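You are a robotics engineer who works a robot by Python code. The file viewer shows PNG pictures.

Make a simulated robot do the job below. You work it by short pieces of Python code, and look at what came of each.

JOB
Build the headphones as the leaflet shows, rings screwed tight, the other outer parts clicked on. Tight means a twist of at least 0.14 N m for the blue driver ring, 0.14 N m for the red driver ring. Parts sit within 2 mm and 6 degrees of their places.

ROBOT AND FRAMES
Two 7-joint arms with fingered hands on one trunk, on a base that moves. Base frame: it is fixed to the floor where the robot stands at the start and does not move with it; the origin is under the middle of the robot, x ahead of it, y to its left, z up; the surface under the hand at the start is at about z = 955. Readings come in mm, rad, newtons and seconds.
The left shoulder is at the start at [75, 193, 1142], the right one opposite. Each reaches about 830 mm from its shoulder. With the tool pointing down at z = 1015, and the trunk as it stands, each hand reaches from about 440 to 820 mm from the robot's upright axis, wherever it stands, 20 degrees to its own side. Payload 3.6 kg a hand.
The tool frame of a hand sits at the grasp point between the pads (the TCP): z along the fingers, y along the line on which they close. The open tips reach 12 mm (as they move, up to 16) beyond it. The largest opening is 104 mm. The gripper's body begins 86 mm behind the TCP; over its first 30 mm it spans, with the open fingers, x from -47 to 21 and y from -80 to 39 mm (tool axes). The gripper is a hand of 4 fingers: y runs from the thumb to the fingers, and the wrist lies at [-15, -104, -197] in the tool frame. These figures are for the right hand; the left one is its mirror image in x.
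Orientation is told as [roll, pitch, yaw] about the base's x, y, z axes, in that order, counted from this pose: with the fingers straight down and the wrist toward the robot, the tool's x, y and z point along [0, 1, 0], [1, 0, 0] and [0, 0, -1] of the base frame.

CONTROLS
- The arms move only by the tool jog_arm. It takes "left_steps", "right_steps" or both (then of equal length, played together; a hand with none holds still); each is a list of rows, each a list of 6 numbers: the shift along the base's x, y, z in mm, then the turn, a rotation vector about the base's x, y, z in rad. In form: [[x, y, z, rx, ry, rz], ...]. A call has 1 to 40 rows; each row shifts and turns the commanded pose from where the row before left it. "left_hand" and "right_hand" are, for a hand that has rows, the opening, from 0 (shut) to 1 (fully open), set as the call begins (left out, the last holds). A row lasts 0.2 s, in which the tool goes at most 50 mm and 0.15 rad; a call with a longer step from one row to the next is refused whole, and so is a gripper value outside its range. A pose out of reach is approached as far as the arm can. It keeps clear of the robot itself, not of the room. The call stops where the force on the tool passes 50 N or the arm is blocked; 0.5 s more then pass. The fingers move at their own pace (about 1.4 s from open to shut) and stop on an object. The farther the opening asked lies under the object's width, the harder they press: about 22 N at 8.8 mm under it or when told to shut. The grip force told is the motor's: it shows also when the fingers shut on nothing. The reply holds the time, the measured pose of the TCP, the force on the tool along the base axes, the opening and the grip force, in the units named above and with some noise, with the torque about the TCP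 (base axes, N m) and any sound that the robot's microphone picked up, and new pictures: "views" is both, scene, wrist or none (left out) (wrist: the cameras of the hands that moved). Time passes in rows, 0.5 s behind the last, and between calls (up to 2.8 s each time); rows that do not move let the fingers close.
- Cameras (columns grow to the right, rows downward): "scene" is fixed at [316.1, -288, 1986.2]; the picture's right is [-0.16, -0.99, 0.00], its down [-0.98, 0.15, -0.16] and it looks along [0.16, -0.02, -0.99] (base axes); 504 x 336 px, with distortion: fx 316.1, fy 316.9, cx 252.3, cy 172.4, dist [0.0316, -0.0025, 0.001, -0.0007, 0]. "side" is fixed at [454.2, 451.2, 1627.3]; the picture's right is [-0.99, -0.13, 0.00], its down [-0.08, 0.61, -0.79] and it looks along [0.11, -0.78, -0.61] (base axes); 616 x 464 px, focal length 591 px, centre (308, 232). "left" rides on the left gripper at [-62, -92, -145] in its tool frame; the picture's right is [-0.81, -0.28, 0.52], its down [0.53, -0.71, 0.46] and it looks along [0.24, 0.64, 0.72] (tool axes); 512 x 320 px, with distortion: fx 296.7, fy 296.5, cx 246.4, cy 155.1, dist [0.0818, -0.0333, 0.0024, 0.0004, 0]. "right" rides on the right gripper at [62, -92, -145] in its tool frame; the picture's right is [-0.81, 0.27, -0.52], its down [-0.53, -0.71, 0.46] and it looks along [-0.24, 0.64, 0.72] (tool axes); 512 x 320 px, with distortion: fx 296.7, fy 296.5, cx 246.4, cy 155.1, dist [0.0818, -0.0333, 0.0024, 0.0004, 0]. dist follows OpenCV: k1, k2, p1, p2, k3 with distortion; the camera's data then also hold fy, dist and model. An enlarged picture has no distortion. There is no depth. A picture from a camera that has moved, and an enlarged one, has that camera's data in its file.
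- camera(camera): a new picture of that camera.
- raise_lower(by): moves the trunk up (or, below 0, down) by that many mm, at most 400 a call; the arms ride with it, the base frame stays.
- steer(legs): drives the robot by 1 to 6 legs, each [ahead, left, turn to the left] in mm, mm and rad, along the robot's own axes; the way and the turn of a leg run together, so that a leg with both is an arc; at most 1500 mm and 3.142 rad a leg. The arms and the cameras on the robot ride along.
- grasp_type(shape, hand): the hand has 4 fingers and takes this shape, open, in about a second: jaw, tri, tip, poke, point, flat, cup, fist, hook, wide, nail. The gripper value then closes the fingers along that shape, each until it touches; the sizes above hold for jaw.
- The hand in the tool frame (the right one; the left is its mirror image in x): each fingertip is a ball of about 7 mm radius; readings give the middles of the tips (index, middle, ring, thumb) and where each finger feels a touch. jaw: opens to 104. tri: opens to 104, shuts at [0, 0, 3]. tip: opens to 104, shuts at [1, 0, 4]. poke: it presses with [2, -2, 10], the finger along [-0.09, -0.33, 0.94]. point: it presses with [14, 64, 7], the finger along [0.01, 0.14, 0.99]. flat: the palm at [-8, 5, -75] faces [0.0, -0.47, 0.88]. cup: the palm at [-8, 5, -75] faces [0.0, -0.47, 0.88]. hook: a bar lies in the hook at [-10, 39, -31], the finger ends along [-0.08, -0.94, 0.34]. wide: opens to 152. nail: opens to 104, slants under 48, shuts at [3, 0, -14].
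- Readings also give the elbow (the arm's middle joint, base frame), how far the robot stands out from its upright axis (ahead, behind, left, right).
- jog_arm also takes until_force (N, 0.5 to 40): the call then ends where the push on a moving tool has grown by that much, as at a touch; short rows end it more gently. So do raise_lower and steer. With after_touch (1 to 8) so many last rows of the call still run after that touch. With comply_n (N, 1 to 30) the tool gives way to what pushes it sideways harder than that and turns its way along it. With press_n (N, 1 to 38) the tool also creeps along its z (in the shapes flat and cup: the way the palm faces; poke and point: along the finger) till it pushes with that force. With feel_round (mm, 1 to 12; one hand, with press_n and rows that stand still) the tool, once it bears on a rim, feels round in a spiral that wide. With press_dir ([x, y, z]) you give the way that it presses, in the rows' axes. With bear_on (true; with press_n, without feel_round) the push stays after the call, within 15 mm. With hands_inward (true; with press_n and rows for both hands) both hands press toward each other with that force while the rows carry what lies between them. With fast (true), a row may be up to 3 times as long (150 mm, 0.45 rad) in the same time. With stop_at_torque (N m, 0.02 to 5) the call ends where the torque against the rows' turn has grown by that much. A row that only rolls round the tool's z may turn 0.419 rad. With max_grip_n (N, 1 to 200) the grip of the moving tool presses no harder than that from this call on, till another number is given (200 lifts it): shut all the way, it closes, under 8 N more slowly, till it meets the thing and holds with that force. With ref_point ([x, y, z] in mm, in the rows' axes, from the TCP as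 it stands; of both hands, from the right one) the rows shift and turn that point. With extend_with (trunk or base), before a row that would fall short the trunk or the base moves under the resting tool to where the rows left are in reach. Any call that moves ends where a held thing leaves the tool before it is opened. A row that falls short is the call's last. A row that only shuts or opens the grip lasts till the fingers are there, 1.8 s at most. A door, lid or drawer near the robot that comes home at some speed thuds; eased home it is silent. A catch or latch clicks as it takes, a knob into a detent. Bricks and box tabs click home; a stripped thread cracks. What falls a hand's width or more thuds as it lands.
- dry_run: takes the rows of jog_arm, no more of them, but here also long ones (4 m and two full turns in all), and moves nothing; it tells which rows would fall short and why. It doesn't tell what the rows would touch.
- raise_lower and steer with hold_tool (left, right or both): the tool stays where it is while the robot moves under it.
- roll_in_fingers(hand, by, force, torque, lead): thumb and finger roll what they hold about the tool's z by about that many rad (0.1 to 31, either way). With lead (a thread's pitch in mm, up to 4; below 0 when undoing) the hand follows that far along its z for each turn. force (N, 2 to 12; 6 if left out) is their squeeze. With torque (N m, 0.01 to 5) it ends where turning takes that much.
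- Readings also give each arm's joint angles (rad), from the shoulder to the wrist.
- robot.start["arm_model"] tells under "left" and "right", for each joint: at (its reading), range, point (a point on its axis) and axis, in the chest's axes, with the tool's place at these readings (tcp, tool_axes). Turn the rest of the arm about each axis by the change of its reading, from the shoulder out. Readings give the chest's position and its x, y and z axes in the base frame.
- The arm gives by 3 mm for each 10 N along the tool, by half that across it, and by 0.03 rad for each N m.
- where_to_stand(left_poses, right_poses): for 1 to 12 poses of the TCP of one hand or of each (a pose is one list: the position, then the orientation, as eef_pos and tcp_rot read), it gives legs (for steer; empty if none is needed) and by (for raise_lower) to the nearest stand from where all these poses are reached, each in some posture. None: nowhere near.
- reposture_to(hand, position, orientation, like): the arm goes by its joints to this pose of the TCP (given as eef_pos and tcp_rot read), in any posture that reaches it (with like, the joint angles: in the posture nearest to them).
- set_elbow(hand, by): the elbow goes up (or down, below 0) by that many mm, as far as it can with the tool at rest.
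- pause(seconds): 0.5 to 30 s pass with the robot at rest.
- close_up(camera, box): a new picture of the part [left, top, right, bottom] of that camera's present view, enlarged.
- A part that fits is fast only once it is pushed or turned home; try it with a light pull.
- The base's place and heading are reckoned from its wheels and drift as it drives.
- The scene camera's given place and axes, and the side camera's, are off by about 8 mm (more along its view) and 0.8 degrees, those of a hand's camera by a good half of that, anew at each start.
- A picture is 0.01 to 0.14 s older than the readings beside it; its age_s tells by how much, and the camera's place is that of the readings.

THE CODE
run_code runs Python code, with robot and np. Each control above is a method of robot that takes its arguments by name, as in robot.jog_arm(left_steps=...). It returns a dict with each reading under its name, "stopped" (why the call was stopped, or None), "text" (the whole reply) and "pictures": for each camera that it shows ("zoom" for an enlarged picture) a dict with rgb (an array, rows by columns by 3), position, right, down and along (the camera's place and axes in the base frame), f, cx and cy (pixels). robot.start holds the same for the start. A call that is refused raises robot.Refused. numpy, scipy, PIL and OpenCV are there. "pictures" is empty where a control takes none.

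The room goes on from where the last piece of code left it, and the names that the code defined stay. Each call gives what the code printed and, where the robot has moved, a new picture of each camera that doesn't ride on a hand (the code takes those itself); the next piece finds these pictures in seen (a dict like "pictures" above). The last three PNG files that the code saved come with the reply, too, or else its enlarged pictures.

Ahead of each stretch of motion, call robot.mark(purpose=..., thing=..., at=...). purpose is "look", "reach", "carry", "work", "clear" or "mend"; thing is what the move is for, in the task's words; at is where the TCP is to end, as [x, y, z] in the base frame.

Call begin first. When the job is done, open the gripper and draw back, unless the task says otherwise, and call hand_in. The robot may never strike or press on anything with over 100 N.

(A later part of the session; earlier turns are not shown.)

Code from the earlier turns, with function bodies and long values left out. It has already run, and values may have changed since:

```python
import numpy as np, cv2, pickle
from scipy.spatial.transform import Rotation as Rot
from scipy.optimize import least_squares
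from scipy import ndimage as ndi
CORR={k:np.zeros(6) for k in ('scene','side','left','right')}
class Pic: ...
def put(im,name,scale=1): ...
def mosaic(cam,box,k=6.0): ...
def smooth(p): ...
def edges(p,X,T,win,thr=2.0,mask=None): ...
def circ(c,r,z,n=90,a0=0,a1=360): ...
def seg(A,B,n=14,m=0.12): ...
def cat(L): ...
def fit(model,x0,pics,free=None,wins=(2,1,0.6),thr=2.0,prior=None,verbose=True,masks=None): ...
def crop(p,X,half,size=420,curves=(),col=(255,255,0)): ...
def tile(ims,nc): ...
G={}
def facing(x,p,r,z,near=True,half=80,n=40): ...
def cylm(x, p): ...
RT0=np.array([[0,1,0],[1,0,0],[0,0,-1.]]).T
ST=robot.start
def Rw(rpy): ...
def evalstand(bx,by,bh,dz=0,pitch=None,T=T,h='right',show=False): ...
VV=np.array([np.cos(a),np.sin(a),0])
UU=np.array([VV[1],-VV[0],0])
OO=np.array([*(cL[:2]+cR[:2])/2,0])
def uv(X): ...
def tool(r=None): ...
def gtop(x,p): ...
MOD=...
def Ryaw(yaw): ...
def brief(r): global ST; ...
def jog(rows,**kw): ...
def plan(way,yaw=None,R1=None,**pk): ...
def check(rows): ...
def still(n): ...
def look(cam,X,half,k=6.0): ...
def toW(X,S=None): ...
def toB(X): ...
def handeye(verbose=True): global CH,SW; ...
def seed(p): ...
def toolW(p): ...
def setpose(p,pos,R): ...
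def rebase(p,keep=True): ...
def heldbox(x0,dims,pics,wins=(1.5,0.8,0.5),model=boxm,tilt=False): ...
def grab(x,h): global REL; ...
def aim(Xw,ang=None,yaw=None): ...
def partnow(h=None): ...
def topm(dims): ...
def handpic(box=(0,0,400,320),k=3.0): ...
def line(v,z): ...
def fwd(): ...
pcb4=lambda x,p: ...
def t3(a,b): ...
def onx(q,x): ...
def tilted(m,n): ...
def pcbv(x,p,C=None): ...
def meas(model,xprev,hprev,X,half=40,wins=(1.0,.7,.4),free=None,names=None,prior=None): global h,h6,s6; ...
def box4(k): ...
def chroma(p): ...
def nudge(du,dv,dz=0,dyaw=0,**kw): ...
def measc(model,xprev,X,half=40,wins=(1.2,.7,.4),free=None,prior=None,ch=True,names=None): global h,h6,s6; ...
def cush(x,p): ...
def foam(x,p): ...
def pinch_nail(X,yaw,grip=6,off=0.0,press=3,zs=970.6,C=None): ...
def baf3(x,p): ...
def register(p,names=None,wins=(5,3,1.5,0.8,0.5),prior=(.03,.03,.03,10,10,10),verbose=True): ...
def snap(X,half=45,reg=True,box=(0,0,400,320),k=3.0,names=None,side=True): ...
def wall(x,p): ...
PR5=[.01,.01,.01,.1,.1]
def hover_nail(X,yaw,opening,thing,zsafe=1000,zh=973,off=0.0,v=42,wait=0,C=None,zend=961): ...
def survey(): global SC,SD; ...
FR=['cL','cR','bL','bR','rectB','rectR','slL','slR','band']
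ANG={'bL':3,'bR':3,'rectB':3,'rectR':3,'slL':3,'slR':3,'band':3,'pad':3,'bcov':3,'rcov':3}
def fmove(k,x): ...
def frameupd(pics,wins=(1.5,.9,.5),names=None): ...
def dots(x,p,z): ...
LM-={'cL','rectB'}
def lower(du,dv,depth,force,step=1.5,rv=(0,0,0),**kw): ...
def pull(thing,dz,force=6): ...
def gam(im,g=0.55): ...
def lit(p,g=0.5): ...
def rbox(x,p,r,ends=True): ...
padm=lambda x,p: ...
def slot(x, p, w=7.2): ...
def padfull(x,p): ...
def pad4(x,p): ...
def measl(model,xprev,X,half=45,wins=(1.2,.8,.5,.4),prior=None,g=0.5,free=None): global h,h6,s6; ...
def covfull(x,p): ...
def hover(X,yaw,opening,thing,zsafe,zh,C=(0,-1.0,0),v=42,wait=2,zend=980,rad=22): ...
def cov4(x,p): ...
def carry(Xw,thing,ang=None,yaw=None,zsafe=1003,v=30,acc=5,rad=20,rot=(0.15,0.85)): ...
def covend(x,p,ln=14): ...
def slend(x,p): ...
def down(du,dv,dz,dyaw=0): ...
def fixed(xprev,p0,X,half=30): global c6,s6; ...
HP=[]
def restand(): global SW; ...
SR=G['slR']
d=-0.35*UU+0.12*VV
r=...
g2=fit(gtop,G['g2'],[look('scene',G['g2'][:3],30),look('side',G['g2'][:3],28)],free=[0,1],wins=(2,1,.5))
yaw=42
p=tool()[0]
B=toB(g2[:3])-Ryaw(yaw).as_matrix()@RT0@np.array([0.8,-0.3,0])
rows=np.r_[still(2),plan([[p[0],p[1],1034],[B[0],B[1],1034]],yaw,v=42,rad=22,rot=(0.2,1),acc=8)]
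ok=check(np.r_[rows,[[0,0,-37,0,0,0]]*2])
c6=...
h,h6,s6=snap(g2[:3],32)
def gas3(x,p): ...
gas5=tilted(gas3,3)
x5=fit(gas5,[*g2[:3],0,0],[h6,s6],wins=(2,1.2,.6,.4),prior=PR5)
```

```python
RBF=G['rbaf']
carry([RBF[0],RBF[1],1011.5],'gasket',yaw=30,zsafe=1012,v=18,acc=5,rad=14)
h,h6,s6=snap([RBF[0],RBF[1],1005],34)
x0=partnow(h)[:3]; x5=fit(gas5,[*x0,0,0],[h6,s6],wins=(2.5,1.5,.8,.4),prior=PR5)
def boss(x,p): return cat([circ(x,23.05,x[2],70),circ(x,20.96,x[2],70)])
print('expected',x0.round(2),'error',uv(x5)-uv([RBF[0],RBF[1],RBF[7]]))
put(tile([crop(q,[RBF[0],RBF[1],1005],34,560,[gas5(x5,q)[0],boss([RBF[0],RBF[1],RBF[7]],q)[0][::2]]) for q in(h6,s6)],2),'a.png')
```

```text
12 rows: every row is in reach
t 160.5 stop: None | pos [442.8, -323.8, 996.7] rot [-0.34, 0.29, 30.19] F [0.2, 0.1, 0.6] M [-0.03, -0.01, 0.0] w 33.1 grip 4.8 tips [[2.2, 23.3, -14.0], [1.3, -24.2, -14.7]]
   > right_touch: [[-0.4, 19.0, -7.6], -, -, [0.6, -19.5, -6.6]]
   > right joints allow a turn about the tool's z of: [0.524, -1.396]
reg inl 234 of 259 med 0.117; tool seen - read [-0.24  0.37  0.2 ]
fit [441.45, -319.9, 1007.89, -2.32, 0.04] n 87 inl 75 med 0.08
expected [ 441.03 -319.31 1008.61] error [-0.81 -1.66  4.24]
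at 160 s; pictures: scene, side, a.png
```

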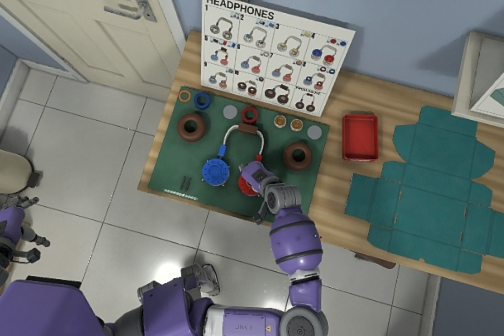

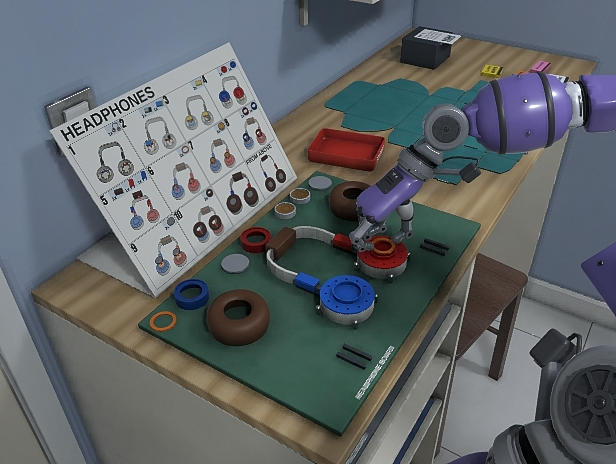

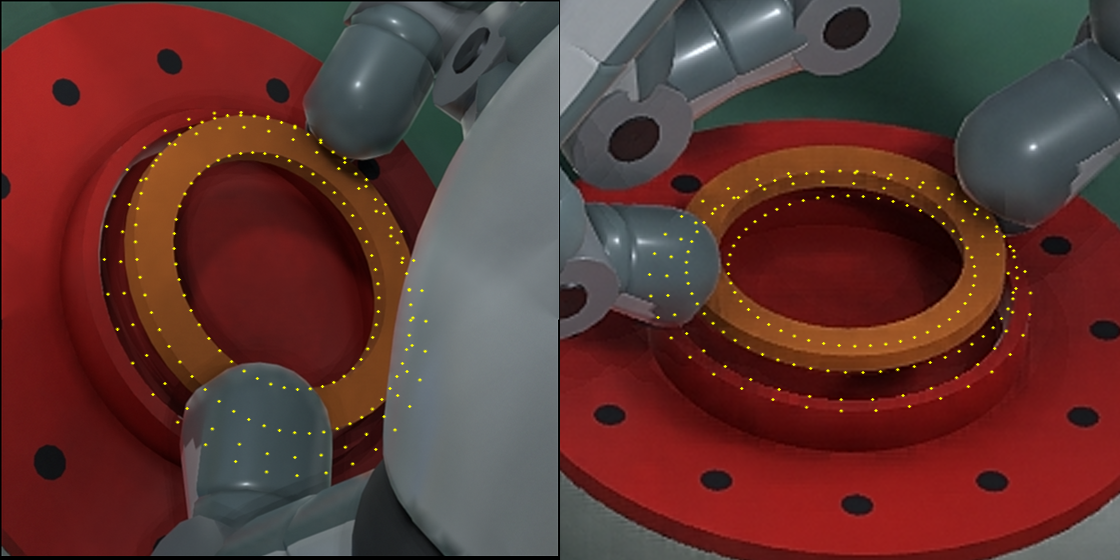

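```python
lib6=r'''
def coarse(p,X,T,rng,cap=12):
    """image shift (px) that puts the curve on the strongest edges"""
    sm=smooth(p)
    if not hasattr(p,'gr') or p.gr[0] is not sm: p.gr=(sm,cv2.Sobel(sm,cv2.CV_32F,1,0,ksize=3)/4,cv2.Sobel(sm,cv2.CV_32F,0,1,ksize=3)/4)
    uv_=p.proj(X); t=p.proj(X+0.2*T)-uv_; t/=np.linalg.norm(t,axis=1,keepdims=True)+1e-12; n=np.stack([t[:,1],-t[:,0]],1)
    pos,R=p.pose(); pm=p.f/((X-pos)@R[2]); H,W=sm.shape[:2]; st=0.5*np.median(pm)*0.4; k=int(rng/0.2); best=(-1,None); g=np.arange(-k,k+1)*0.2
    S_=np.zeros((len(g),len(g)))
    for i,a in enumerate(g):
        u=np.clip(np.round(uv_[:,0]+a*pm).astype(int),0,W-1); v=np.clip(np.round(uv_[None,:,1]+g[:,None]*pm[None]).astype(int),0,H-1)
        gx=p.gr[1][v,u[None]]; gy=p.gr[2][v,u[None]]; m=np.linalg.norm(gx*n[None,:,0,None]+gy*n[None,:,1,None],axis=2); mt=np.linalg.norm(gx*t[None,:,0,None]+gy*t[None,:,1,None],axis=2)
        S_[i]=np.sqrt(np.clip(m-mt,0,cap)).sum(1)
    S_=ndi.gaussian_filter(S_,0.7); i,j=np.unravel_index(S_.argmax(),S_.shape)
    return np.array([g[i],g[j]]),np.median(pm)
def register(p,names=None,wins=(1.2,0.7,0.4),prior=(.1,.1,.1,60,60,60),verbose=True,rng=3.6):
    names=sorted(LM) if names is None else names
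    X,T=cat([MOD[k](G[k],p) for k in names]); pos,R=p.pose(); H,W=p.rgb.shape[:2]
    q=p.proj(X); k=((X-pos)@R[2]>50)&(q[:,0]>0)&(q[:,0]<W)&(q[:,1]>0)&(q[:,1]<H); X,T=X[k],T[k]; o00=p.own.copy()
    s,_=coarse(p,X,T,rng); p.own[:2]-=s; o0=p.own.copy()
    for win in wins:
        e,n,ok,pm=edges(p,X,T,win,2.5)
        f=lambda o:np.r_[(((p.proj(X,CORR[p.name]+o)-e)*n).sum(1)/pm)[ok],(o-o0)*np.array(prior)]
        r=least_squares(f,p.own,loss='cauchy',f_scale=max(0.12,win*0.2),x_scale=[1,1,1,.003,.003,.003]); p.own=r.x
    f=r.fun[:-6]; p.inl=(abs(f)<0.25).sum()
    if verbose: print('reg shift',s.round(1),'inl',p.inl,'of',len(f),'med',np.median(abs(f)).round(3),end='; ')
    if p.inl<90: p.own=o00; print('TOO FEW, kept the readings',end='; ')
    return X
def find(model,x0,pics,rng=4,wins=(1,.6,.4),**kw):
    x=np.array(x0,float); obs=[]
    for p in pics:
        s,pm=coarse(p,*model(x,p),rng); obs.append((p,p.proj(x[:3])+s*pm))
    A=np.eye(3)*0.02; b=A@x[:3]
    for p,q in obs:
        o,d=p.ray(q); M=np.eye(3)-np.outer(d,d); A=A+M; b=b+M@o
    x[:3]=np.linalg.solve(A,b)
    return fit(model,x,pics,wins=wins,**kw)
'''
open('lib6.py','w').write(lib6); exec(lib6)
def snap(X,half=45,reg=True,box=(0,0,400,320),k=3.0,names=None,side=True):
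    h=seed(handpic(box,k))
    if reg:
        register(h,names); d=toolW(h)[0]-toW(h.tool[0]); print('tool seen - read',d.round(2))
        if np.linalg.norm(d)<3.5 and h.inl>180: HP.append(h)
    p0=Pic('right',robot.camera(camera='right')['pictures']['right']); pos,R=h.pose(); setpose(p0,pos,R)
    c0=p0.proj(X); hh=half*p0.f/((np.array(X)-pos)@R[2])
    h6=mosaic('right',[c0[0]-hh,c0[1]-hh,c0[0]+hh,c0[1]+hh],min(6,max(3,280/hh))); h6.tool=h.tool; rebase(h6,False); setpose(h6,pos,R)
    return h,h6,(look('side',X,half) if side else None)
# dots of both baffles as landmarks
def dotm(x,p): return cat([circ([x[0]+32.8*np.cos(a),x[1]+32.8*np.sin(a)],x[4],x[2],10) for a in np.radians(x[3]+np.arange(12)*30)])
c6=look('scene',OO+[0,0,995],105); s7=look('side',OO+[0,0,995],105)
for n_,k in(('rdots','rbaf'),('bdots','bbaf')):
    x=np.array([*G[k][:3],dots(G[k],s7,G[k][2]),1.75]); G[n_]=fit(dotm,x,[s7,c6],wins=(1,.6,.4)); MOD[n_]=dotm; ANG[n_]=3; FR.append(n_); LM.add(n_); print(uv(G[n_])-uv(G[k]))
if HP[-1] is h: HP.pop()
seed(h); X=register(h); print(toolW(h)[0]-toW(h.tool[0])); setpose(h6,*h.pose())
x5=find(gas5,[*x0,0,0],[h6,s6],prior=PR5); print('error',uv(x5)-uv([RBF[0],RBF[1],RBF[7]]))
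put(tile([crop(q,[RBF[0],RBF[1],1005],34,560,[gas5(x5,q)[0],boss([RBF[0],RBF[1],RBF[7]],q)[0][::2]]) for q in(h6,s6)],2),'a.png')
```

```text
fit [442.66, -321.29, 997.34, 6.65, 1.78] n 140 inl 129 med 0.05
[-0.05  0.02  0.14]
fit [492.34, -212.93, 997.17, 6.68, 1.78] n 206 inl 206 med 0.05
[-0.13 -0.08  0.27]
reg shift [-2.2 -0.4] inl 522 of 540 med 0.074; [ 1.17499049 -1.36885037  1.1067124 ]
fit [442.87, -321.78, 1009.54, -0.16, -1.25] n 172 inl 169 med 0.02
error [0.31 0.41 5.89]
at 160 s; pictures: a.png
```

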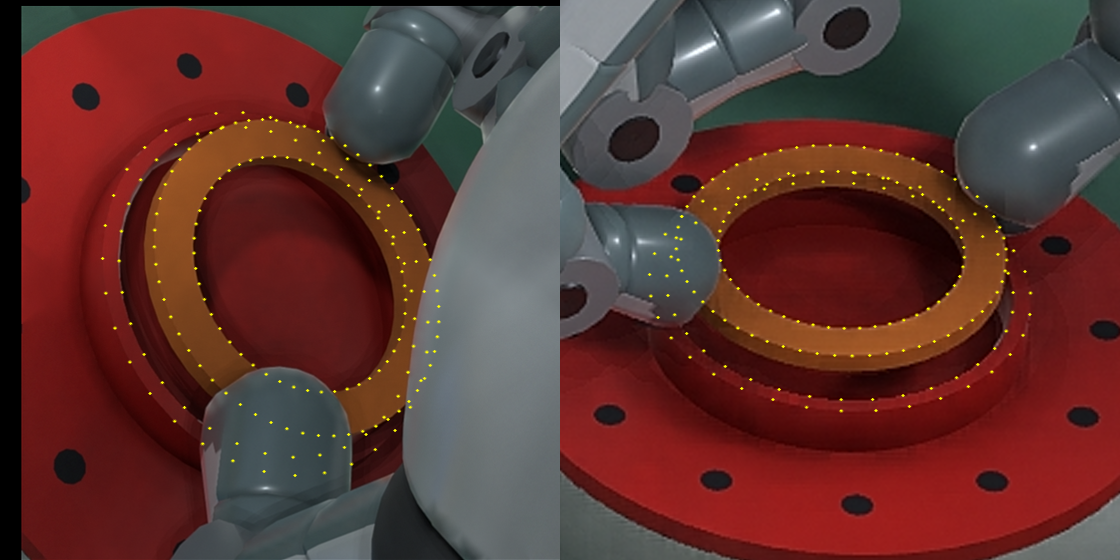

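```python
def follow(model,xprev,X,half=34,prior=PR5,rng=2.5,pre=lambda q:q,**kw):
    global h,h6,s6
    p0,R0=toolW(h); h,h6,s6=snap(X,half); p1,R1=toolW(h); x=np.array(xprev,float); x[:3]=p1+R1@R0.T@(x[:3]-p0)
    print('moved',(uv(p1)-uv(p0)).round(2))
    return find(model,x,[pre(h6),pre(s6)],rng=rng,prior=prior,**kw)
TOP=np.array([RBF[0],RBF[1],RBF[7]])
down(-0.3,-0.4,-2.2)
x5=follow(gas5,x5,TOP); e=uv(x5)-uv(TOP); print('error',e)
if np.hypot(*e[:2])<0.75:
    robot.mark(purpose='clear',thing='gasket',at=list(ST['right_eef_pos']))
    jog(still(2),right_hand=0.42)
    h,h6,s6=snap(TOP,34); x5=find(gas5,[TOP[0],TOP[1],999.7,0,0],[h6,s6],rng=2,prior=PR5); print('lies at',uv(x5)-uv(TOP))
put(tile([crop(q,TOP,34,520,[gas5(x5,q)[0]]) for q in(h6,s6)],2),'a.png')
```

```text
t 161.6 stop: None | pos [442.5, -326.3, 995.3] rot [-0.34, 0.29, 30.19] F [-0.9, 0.1, -0.1] M [-0.01, 0.0, -0.01] w 33.1 grip 4.8 tips [[2.2, 23.3, -14.0], [1.3, -24.2, -14.7]]
   > right_touch: [[0.5, 19.1, -8.3], -, -, [0.1, -20.6, -7.1]]
   > right joints allow a turn about the tool's z of: [0.524, -1.396]
reg shift [-0.2  1. ] inl 486 of 515 med 0.088; tool seen - read [0.79 1.13 0.2 ]
moved [ 0.27 -0.61 -2.3 ]
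fit [442.35, -321.73, 1006.98, 0.02, -1.19] n 176 inl 175 med 0.03
error [ 0.48 -0.07  3.33]
t 163.0 stop: None | pos [442.5, -326.3, 995.2] rot [-0.34, 0.29, 30.19] F [-0.1, 0.7, 1.5] M [0.04, 0.01, 0.05] w 43.1 grip 0.0 tips [[0.8, 28.9, -13.6], [1.1, -30.1, -15.3]]
   > right_mean force: [0.0, 0.15, -0.14]
   > right joints allow a turn about the tool's z of: [0.524, -1.396]
reg shift [-0.2  1.2] inl 514 of 537 med 0.07; tool seen - read [0.89 1.05 0.26]
fit [442.76, -322.03, 999.66, 0.05, 0.07] n 178 inl 164 med 0.03
lies at [ 0.58  0.42 -3.99]
at 163 s; pictures: scene, side, a.png
```

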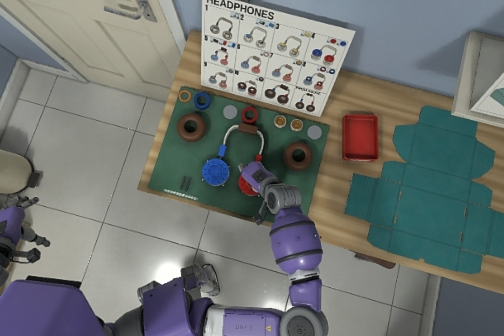

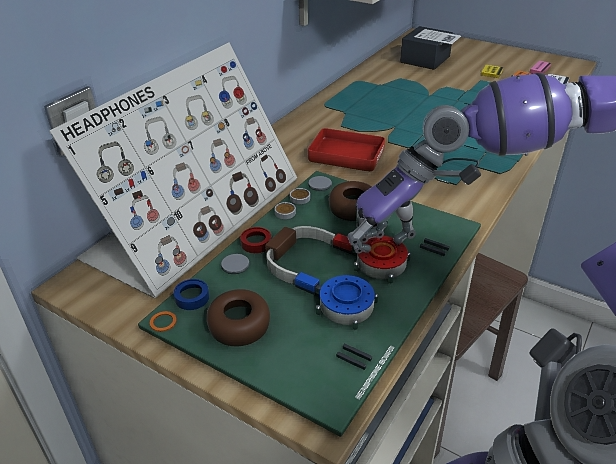

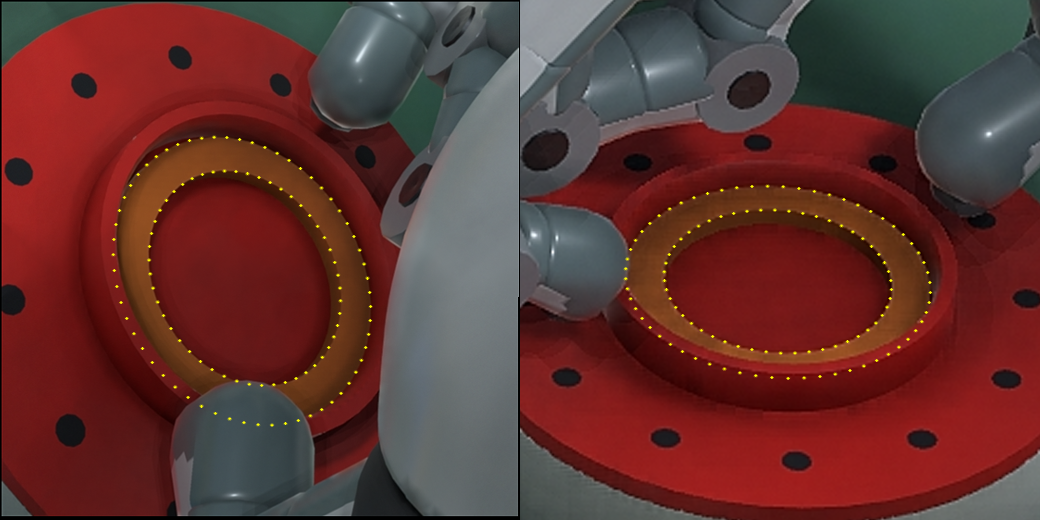

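```python
c6=look('scene',G['g1'][:3],40); s7=look('side',G['g1'][:3],40)
G['g1']=fit(gtop,G['g1'],[c6,s7],free=[0,1],wins=(2,1,.5)); g1=G['g1']; print(uv(g1))
P_=lambda u,v,z:OO+u*UU+v*VV+[0,0,z]
edge=cat([seg(P_(-257,180,970),P_(-257,244,970),20,0),seg(P_(-257,244,970),P_(-200,244,970),20,0)])[0]
put(tile([crop(lit(q,.7),g1[:3],36,480,[edge]) for q in(c6,s7)],2),'a.png')
p=tool()[0]
for yaw in(10,20):
    B=toB(g1[:3]); rows=plan([[p[0],p[1],1025],[B[0],B[1],1025],[B[0],B[1],960]],yaw); check(rows)
    print(evalstand(4.6,84.7,13.87,T={'g':(B[0],B[1],961,yaw)},show=True))
```

```text
fit [766.23, -145.11, 971.97, 19.89, 972.03, 14.8] n 165 inl 165 med 0.06
[-235.12  221.42  971.97]
13 rows: every row is in reach
g [-0.62  2.31  0.98  0.99  1.85 -0.88  0.17] 0.0 [ 384. -240. 1223.]
{'g': np.float64(0.25)}
13 rows: every row is in reach
g [-0.65  2.32  1.01  0.9   2.03 -0.9  -0.15] 0.0 [ 388. -237. 1217.]
{'g': np.float64(0.25)}
at 163 s; pictures: scene, side, a.png
```

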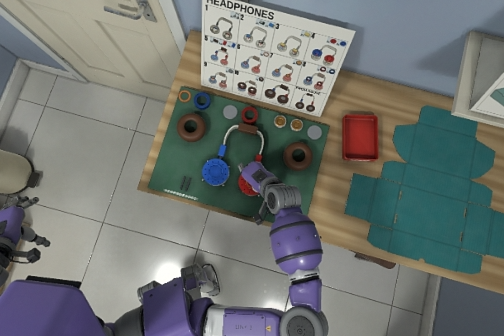

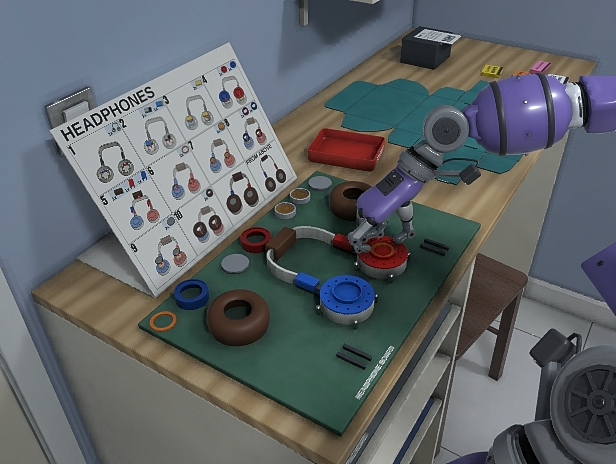

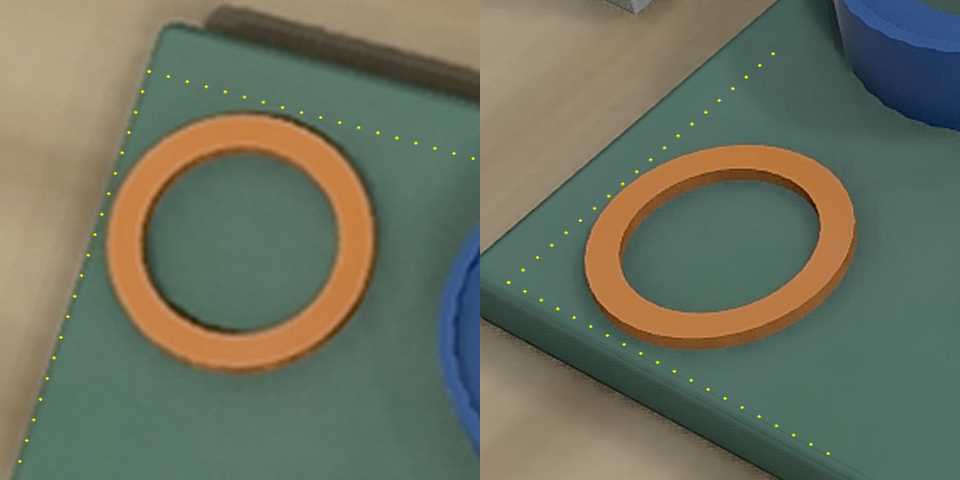

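```python
restand(); yaw=6
B=hover_nail(g1[:3],yaw,0.44,'gasket',zsafe=1024,zh=972,C=[1.2,-0.4,0],v=45)
h,h6,s6=snap(g1[:3],42); x=fit(gtop,g1,[h6],free=[0,1],wins=(1,.5))
pinch_nail(g1[:3],yaw,grip=5,zs=970.0)
LM.discard('g1')
h,h6,s6=snap(g1[:3],32)
x5=find(gas5,[*g1[:3],0,0],[h6,s6],rng=2.5,prior=PR5); grab(x5[:3],h)
put(tile([crop(q,g1[:3]+[0,0,3],32,480,[gas5(x5,q)[0]]) for q in(h6,s6)],2),'a.png')
```

```text
SW [1.05 2.11 2.55] 0.07
16 rows: every row is in reach
t 166.6 stop: None | pos [768.4, -148.0, 972.2] rot [0.17, -0.06, 5.79] F [0.9, -0.2, 0.2] M [-0.01, 0.0, -0.05] w 45.1 grip 0.1 tips [[1.6, 30.3, -13.4], [1.4, -30.8, -14.7]]
   > right joints allow a turn about the tool's z of: [0.873, -0.524]
reg shift [0.2 0.2] inl 104 of 105 med 0.021; tool seen - read [ 0.35  0.37 -0.1 ]
fit [766.2, -145.15, 971.97, 19.89, 972.03, 14.8] n 79 inl 79 med 0.03
correction [-1.27 -0.71] gap 11.7
t 168.3 stop: None | pos [767.5, -147.3, 960.4] rot [0.29, -0.29, 5.9] F [-0.2, -0.5, 3.7] M [0.04, -0.02, -0.04] w 45.3 grip 0.1 tips [[1.2, 29.8, -13.9], [1.4, -30.8, -14.7]]
   > right_mean force: [-0.01, -0.07, 0.37]
   > right_touch: [[4.9, 26.6, -6.2], -, -, [-1.8, -25.0, -5.7]]
   > right joints allow a turn about the tool's z of: [0.873, -0.524]
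t 169.4 stop: None | pos [766.8, -146.9, 960.4] rot [0.29, -0.17, 5.9] F [0.5, -1.0, 3.0] M [0.03, -0.02, 0.01] w 35.2 grip 5.4 tips [[2.6, 24.1, -13.2], [2.7, -25.6, -15.1]]
   > right_mean force: [1.22, -0.1, 2.78]
   > right_touch: [[1.4, 19.1, -8.8], -, -, [3.0, -22.0, -8.1]]
   > right joints allow a turn about the tool's z of: [0.873, -0.524]
reg shift [-0.6  0.2] inl 33 of 34 med 0.046; TOO FEW, kept the readings; tool seen - read [-0. -0.  0.]
fit [765.3, -144.51, 972.69, -0.44, -0.25] n 120 inl 117 med 0.03
in tool [ 0.75 -0.55 -9.88] 0
at 169 s; pictures: scene, side, a.png
```

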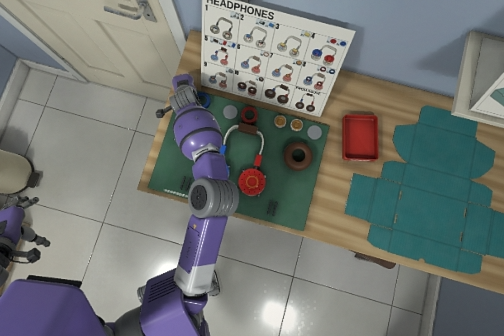

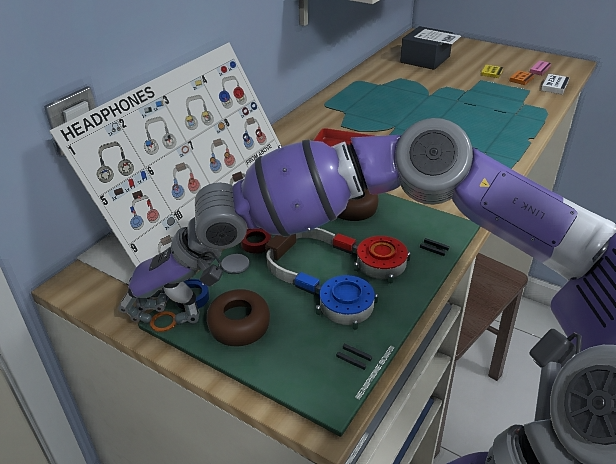

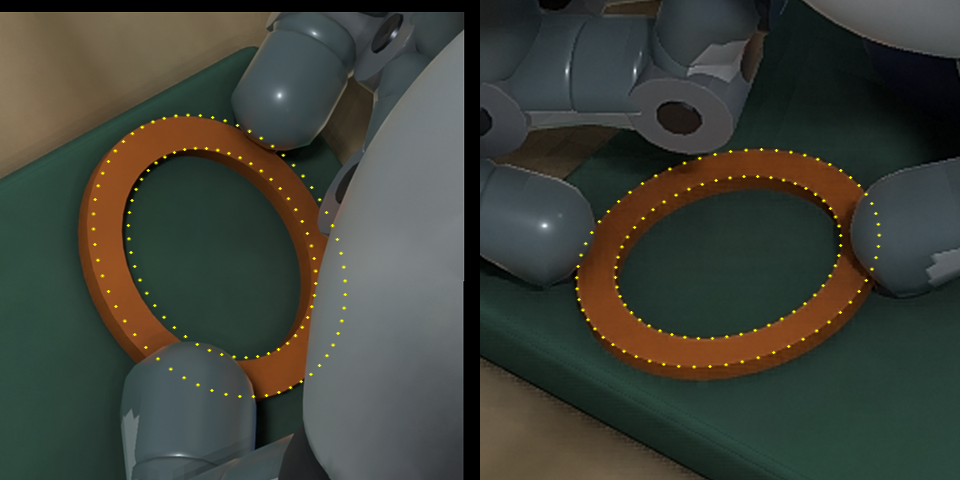

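```python
xb=find(gas3,x5[:3],[h6],rng=2.5,prior=[.01,.01,.3]); grab(xb,h)
BBF=G['bbaf']; TOP=np.array([BBF[0],BBF[1],1003.5])
carry([TOP[0],TOP[1],1011.5],'gasket',yaw=20,zsafe=1022,v=32,acc=6,rad=16)
h,h6,s6=snap(TOP,34)
x0=partnow(h)[:3]; x5=find(gas5,[*x0,0,0],[h6,s6],prior=PR5); e=uv(x5)-uv(TOP); print('expected',x0.round(2),'error',e)
put(tile([crop(q,TOP,34,520,[gas5(x5,q)[0],boss(TOP,q)[0][::2]]) for q in(h6,s6)],2),'a.png')
```

```text
fit [764.56, -143.97, 972.62] n 78 inl 78 med 0.03
in tool [ 1.36 -1.23 -9.8 ] 0
16 rows: every row is in reach
t 173.1 stop: None | pos [494.4, -214.9, 998.0] rot [-0.23, 0.29, 20.4] F [0.2, -0.1, 0.7] M [-0.01, 0.0, -0.01] w 33.4 grip 4.8 tips [[2.6, 24.1, -13.2], [2.7, -25.6, -15.1]]
   > right_touch: [[0.5, 19.3, -7.6], -, -, [2.6, -21.1, -7.0]]
   > right joints allow a turn about the tool's z of: [2.967, -1.745]
reg shift [-0.8 -1. ] inl 228 of 232 med 0.049; tool seen - read [-0.37 -1.46  0.32]
fit [493.56, -213.69, 1009.99, -0.48, -1.97] n 159 inl 157 med 0.02
expected [ 493.28 -213.59 1010.52] error [0.05 1.35 6.49]
at 173 s; pictures: scene, side, a.png
```

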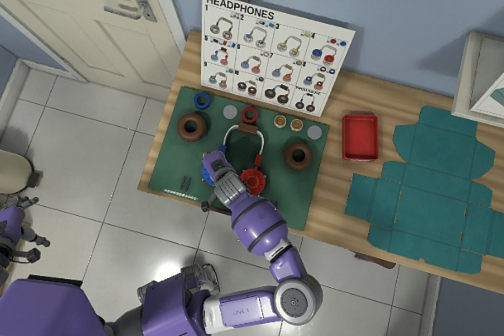

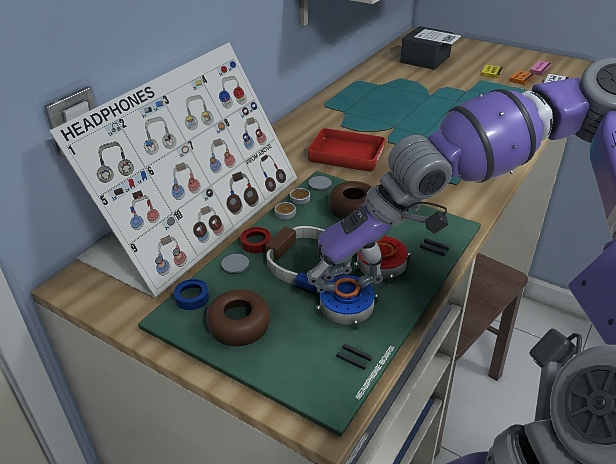

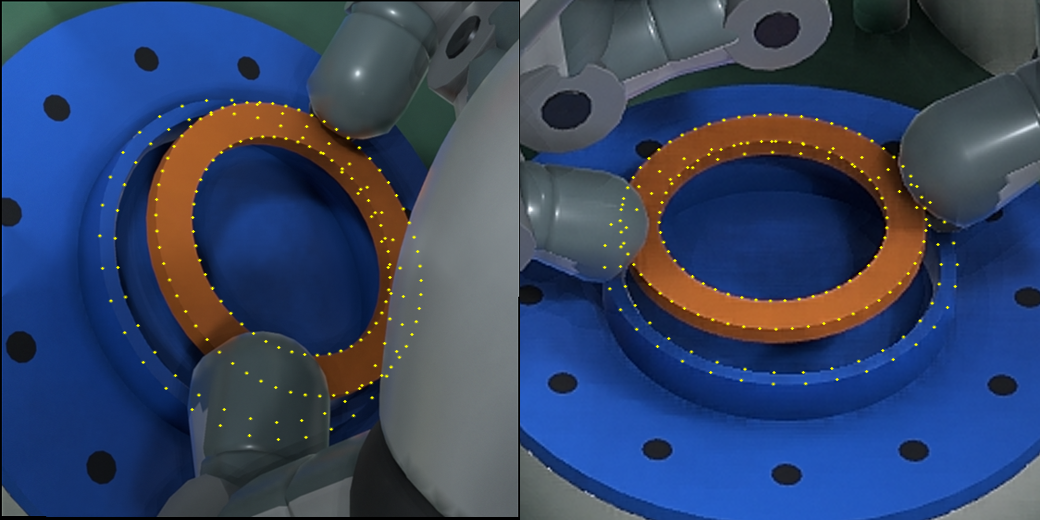

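```python
down(-e[0],-e[1],-2.8)
x5=follow(gas5,x5,TOP); e=uv(x5)-uv(TOP); print('error',e)
if np.hypot(*e[:2])<0.75:
    robot.mark(purpose='clear',thing='gasket',at=list(ST['right_eef_pos']))
    jog(still(2),right_hand=0.42)
    h,h6,s6=snap(TOP,34); x5=find(gas5,[TOP[0],TOP[1],999.5,0,0],[h6,s6],rng=2,prior=PR5); print('lies at',uv(x5)-uv(TOP))
put(tile([crop(q,TOP,34,520,[gas5(x5,q)[0]]) for q in(h6,s6)],2),'a.png')
```

```text
t 174.1 stop: None | pos [490.1, -215.2, 995.5] rot [-0.34, 0.29, 20.4] F [0.7, 0.1, 0.9] M [0.02, 0.01, 0.0] w 33.5 grip 5.2 tips [[2.6, 24.1, -13.2], [-0.6, -25.8, -14.6]]
   > right_touch: [[0.3, 18.5, -8.6], -, -, [1.5, -20.9, -7.9]]
   > right joints allow a turn about the tool's z of: [2.967, -1.745]
reg shift [-0.6  0.8] inl 213 of 219 med 0.045; tool seen - read [ 1.42  0.43 -0.31]
moved [-0.41 -2.92 -3.11]
fit [491.53, -212.81, 1006.55, 0.43, -2.16] n 162 inl 161 med 0.04
error [ 0.1  -0.86  3.05]
at 174 s; pictures: scene, side, a.png
```

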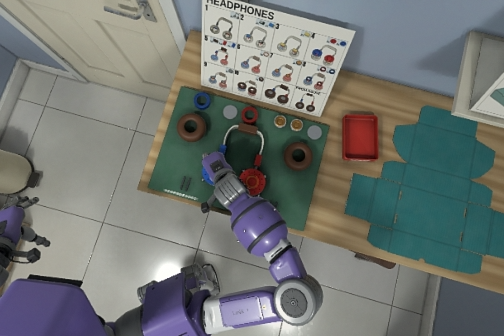

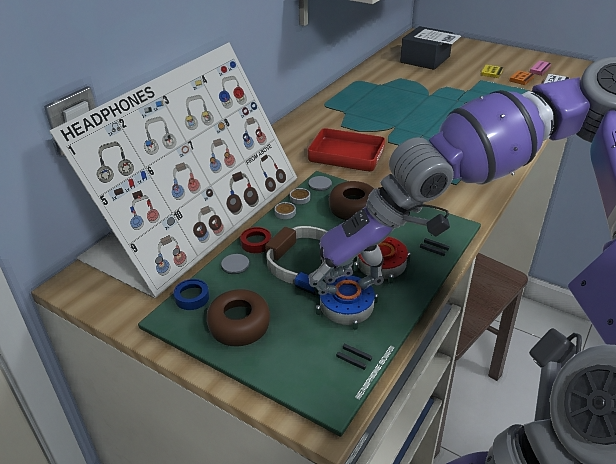

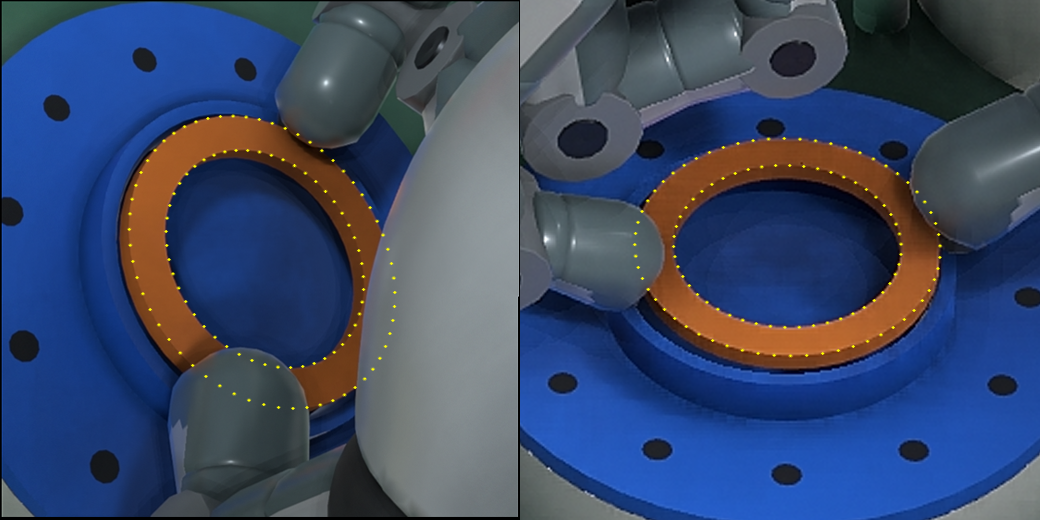

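```python
robot.mark(purpose='clear',thing='gasket',at=list(ST['right_eef_pos']))
d=0.6*VV
jog([[d[0],d[1],0,0,0,0],[0]*6],right_hand=0.42)
h,h6,s6=snap(TOP,34); x5=find(gas5,[TOP[0],TOP[1],999.5,0,0],[h6,s6],rng=2.5,prior=PR5); print('lies at',uv(x5)-uv(TOP))
put(tile([crop(q,TOP,34,520,[gas5(x5,q)[0]]) for q in(h6,s6)],2),'a.png')
for k in('d1','d2'): G[k]=fit(cylm,G[k],[look('scene',G[k][:3],30),look('side',G[k][:3],28)],free=[0,1],wins=(2,1,.5))
```

```text
t 175.5 stop: None | pos [492.3, -215.2, 994.5] rot [-0.34, 0.29, 20.4] F [0.3, 0.1, 0.0] M [0.01, 0.0, -0.01] w 43.4 grip 0.1 tips [[1.3, 28.9, -14.7], [1.7, -29.1, -15.4]]
   > right joints allow a turn about the tool's z of: [2.967, -1.745]
reg shift [-0.8  0. ] inl 229 of 235 med 0.049; tool seen - read [ 0.11 -0.65  0.6 ]
fit [492.15, -213.72, 999.39, 0.13, -0.01] n 172 inl 171 med 0.02
lies at [ 0.67  0.08 -4.11]
fit [628.62, -445.72, 981.67, 19.7, 970.65] n 138 inl 136 med 0.04
fit [608.02, -497.18, 981.72, 19.71, 970.71] n 154 inl 151 med 0.04
at 176 s; pictures: scene, side, a.png
```

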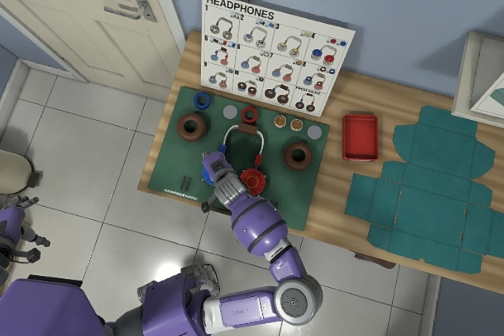

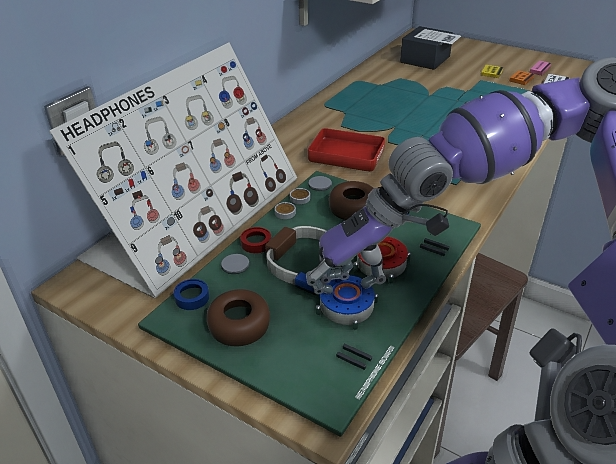

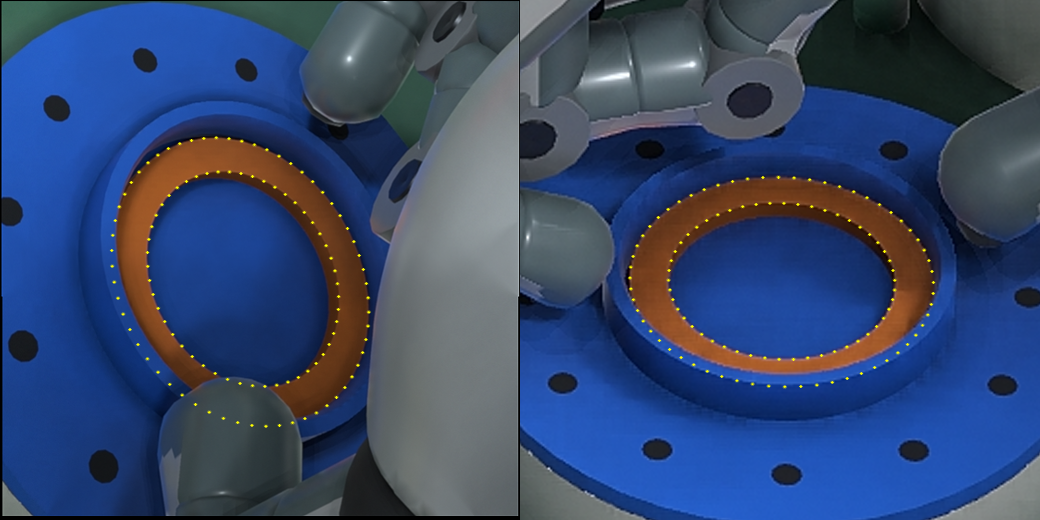

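```python
def pinch_at(X,yaw,zn,grip,C=None,tol=1.6):
    """from the hover (h is its picture): centre, bring the nails to the height zn (model frame), shut"""
    t=np.array(ST['right_fingertips']); C=(t[0]+t[3])/2*[1,1,0] if C is None else np.array(C)
    tp,tR=toolW(h); d=np.array(X[:3])-(tp+tR@C); gap=tp[2]+6.8-zn
    rv=(Ryaw(yaw)*Rw(ST['right_tcp_rot']).inv()).as_rotvec(); print('correction',d[:2].round(2),'gap',round(gap,1))
    n=max(2,int(np.ceil((gap-2.5)/4.5)))
    r=jog([[d[0]*.7,d[1]*.7,-0.8,*(rv*.7)],[d[0]*.3,d[1]*.3,-1.7,*(rv*.3)]]+[[0,0,-(gap-2.5)/n,0,0,0]]*n,until_force=3)
    if r['stopped'] is None: jog(still(1),right_hand=0.0,max_grip_n=grip)
    return r['stopped'] is None
def drv3(x,p):
    return cat([facing(x,p,19.7,x[2],False),facing(x,p,19.7,x[2]-11.03,True),circ(x,18.2,x[2]+0.1,50)])
drv5=tilted(drv3,3)
D=G['d1']; yaw=-12
B=hover_nail(D[:3],yaw,0.45,'driver',zsafe=1016,zh=978,C=[1.2,-0.4,0],v=45,zend=965)
h,h6,s6=snap(D[:3],36); x=find(drv5,[*D[:3],0,0],[h6,s6],rng=2,prior=PR5)
if np.linalg.norm(x[:2]-D[:2])<1.2 and pinch_at(D[:3],yaw,974.2,8):
    LM.discard('d1'); h,h6,s6=snap(D[:3],32)
    x5=find(drv5,[*D[:3],0,0],[h6,s6],rng=2.5,prior=PR5); grab(x5[:3],h)
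put(tile([crop(q,D[:3],32,480,[drv5(x5,q)[0]]) for q in(h6,s6)],2),'a.png')
```

```text
13 rows: every row is in reach
t 178.6 stop: None | pos [629.3, -450.1, 978.2] rot [-0.06, -0.17, -12.2] F [-0.5, -0.4, 0.7] M [-0.02, -0.03, -0.02] w 44.7 grip 0.1 tips [[0.7, 29.6, -14.0], [0.8, -30.9, -15.0]]
   > right joints allow a turn about the tool's z of: [1.745, -0.698]
reg shift [-2.  -1.4] inl 191 of 200 med 0.03; tool seen - read [-0.49 -2.18  0.39]
fit [628.72, -445.84, 981.59, -0.3, 0.15] n 210 inl 208 med 0.05
correction [-0.05  2.34] gap 13.9
t 180.1 stop: None | pos [629.4, -447.4, 964.3] rot [-0.06, -0.06, -12.2] F [-0.4, -0.2, 0.1] M [-0.03, 0.01, -0.05] w 44.7 grip 0.1 tips [[0.7, 29.6, -14.0], [0.8, -30.9, -15.0]]
   > right joints allow a turn about the tool's z of: [1.745, -0.698]
t 181.0 stop: None | pos [629.0, -447.4, 964.2] rot [-0.06, -0.06, -12.2] F [0.3, -0.4, 0.2] M [-0.01, -0.02, 0.03] w 35.9 grip 7.7 tips [[2.1, 24.3, -14.1], [1.4, -25.7, -14.3]]
   > right_mean force: [-0.03, -0.29, 0.13]
   > right_touch: [[0.8, 18.9, -13.5], -, -, [1.7, -19.8, -15.0]]
   > right joints allow a turn about the tool's z of: [1.745, -0.698]
reg shift [-1.2  0.2] inl 163 of 171 med 0.068; tool seen - read [ 0.73 -1.02  0.34]
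fit [629.07, -445.81, 982.43, -1.11, 0.47] n 153 inl 149 med 0.09
in tool [ -0.97  -0.93 -15.11] 0
at 181 s; pictures: scene, side, a.png
```

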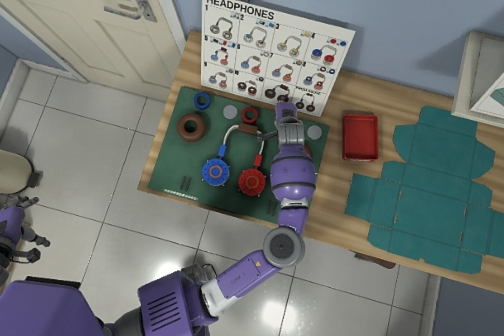

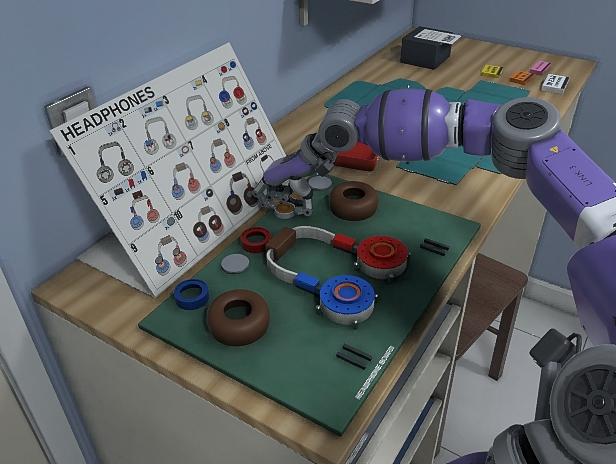

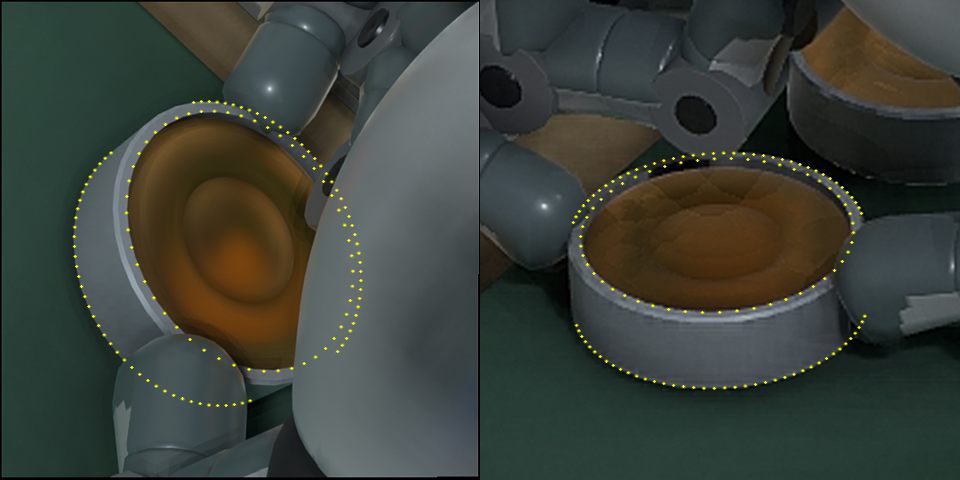

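```python
carry([TOP[0],TOP[1],1020],'driver',yaw=0,zsafe=1020,v=36,acc=6,rad=18)
h,h6,s6=snap(TOP+[0,0,6],34)
x0=partnow(h)[:3]; x5=find(drv5,[*x0,0,0],[h6,s6],prior=PR5)
def foot(x,H): 
    n=Rot.from_rotvec(np.radians(x[-2])*UU+np.radians(x[-1])*VV).apply([0,0,1.]); return np.array(x[:3])-H*n
e=uv(foot(x5,11.03))-uv(TOP); print('expected',x0.round(2),'foot error',e)
put(tile([crop(q,TOP+[0,0,6],34,520,[drv5(x5,q)[0],boss(TOP,q)[0][::2]]) for q in(h6,s6)],2),'a.png')
```

```text
15 rows: every row is in reach
t 184.4 stop: None | pos [493.2, -214.6, 1002.1] rot [0.4, 0.29, 0.17] F [-0.6, -0.1, -0.1] M [0.02, -0.02, 0.0] w 34.6 grip 7.7 tips [[2.1, 24.3, -14.1], [2.1, -26.3, -15.1]]
   > right_touch: [[1.5, 18.8, -13.6], -, -, [0.4, -20.2, -15.1]]
   > right joints allow a turn about the tool's z of: [2.618, -2.094]
reg shift [-0.2  1. ] inl 306 of 329 med 0.053; tool seen - read [0.74 0.34 0.65]
fit [494.08, -213.3, 1019.95, -1.3, 1.11] n 154 inl 145 med 0.06
expected [ 493.95 -213.48 1020.24] foot error [-0.72  1.41  5.43]
at 184 s; pictures: scene, side, a.png
```

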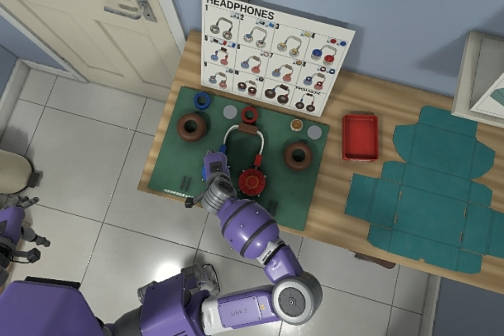

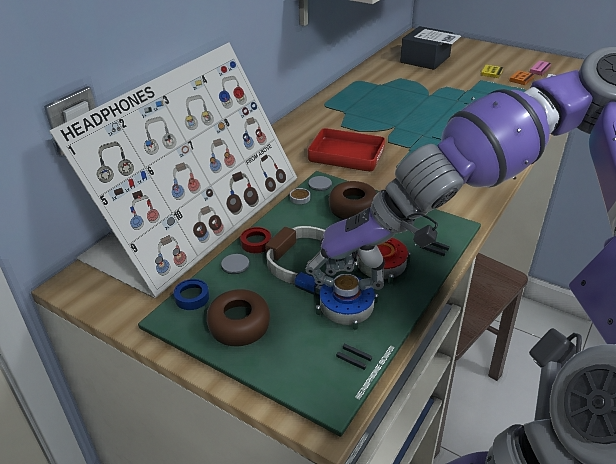

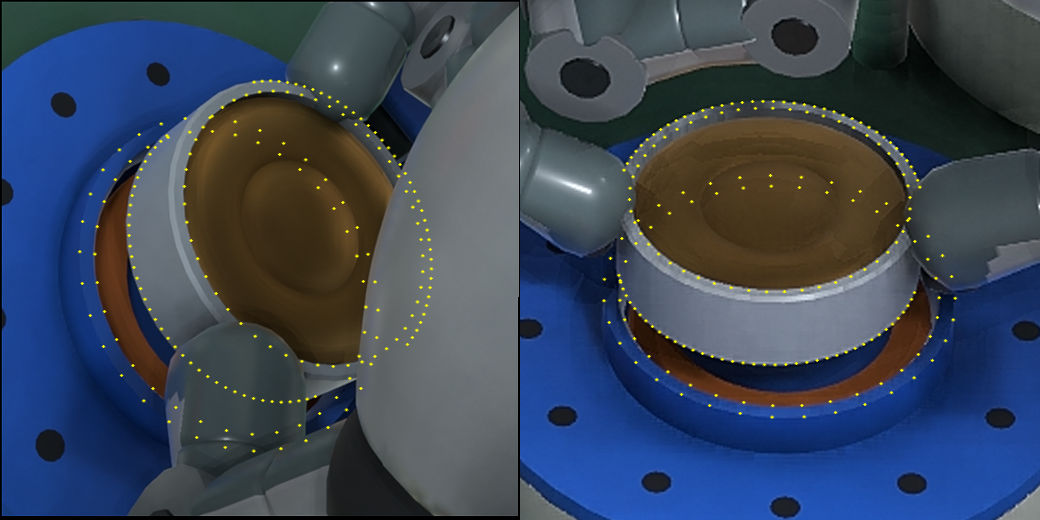

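```python
import inspect
robot.mark(purpose='carry',thing='driver',at=(tool()[0]+[0,0,-9.5]).tolist())
down(-e[0],-e[1],-3.3)
x5=follow(drv5,x5,TOP+[0,0,6]); e=uv(foot(x5,11.03))-uv(TOP); print(x5.round(2),e)
put(tile([crop(h6,TOP+[0,0,6],34,560,[drv5(x5,h6)[0]]),crop(s6,TOP+[0,0,6],34,560,[drv5(x5,s6)[0]])],2),'a.png')
```

```text
t 185.2 stop: None | pos [489.8, -215.0, 998.8] rot [0.4, 0.29, 0.17] F [0.6, -0.6, -0.5] M [-0.04, 0.03, 0.0] w 34.6 grip 7.8 tips [[2.1, 24.3, -14.1], [2.1, -26.3, -15.1]]
   > right_touch: [[0.6, 19.3, -13.0], -, -, [0.8, -20.5, -13.5]]
   > right joints allow a turn about the tool's z of: [2.618, -2.094]
reg shift [-1.2  0.8] inl 338 of 361 med 0.055; tool seen - read [ 1.13 -0.68  0.64]
moved [ 2.54 -2.13 -3.29]
fit [491.21, -214.76, 1016.47, -1.46, 1.05] n 157 inl 141 med 0.07
[ 491.21 -214.76 1016.47   -1.46    1.05] [ 1.81 -0.62  1.94]
at 185 s; pictures: scene, side, a.png
```

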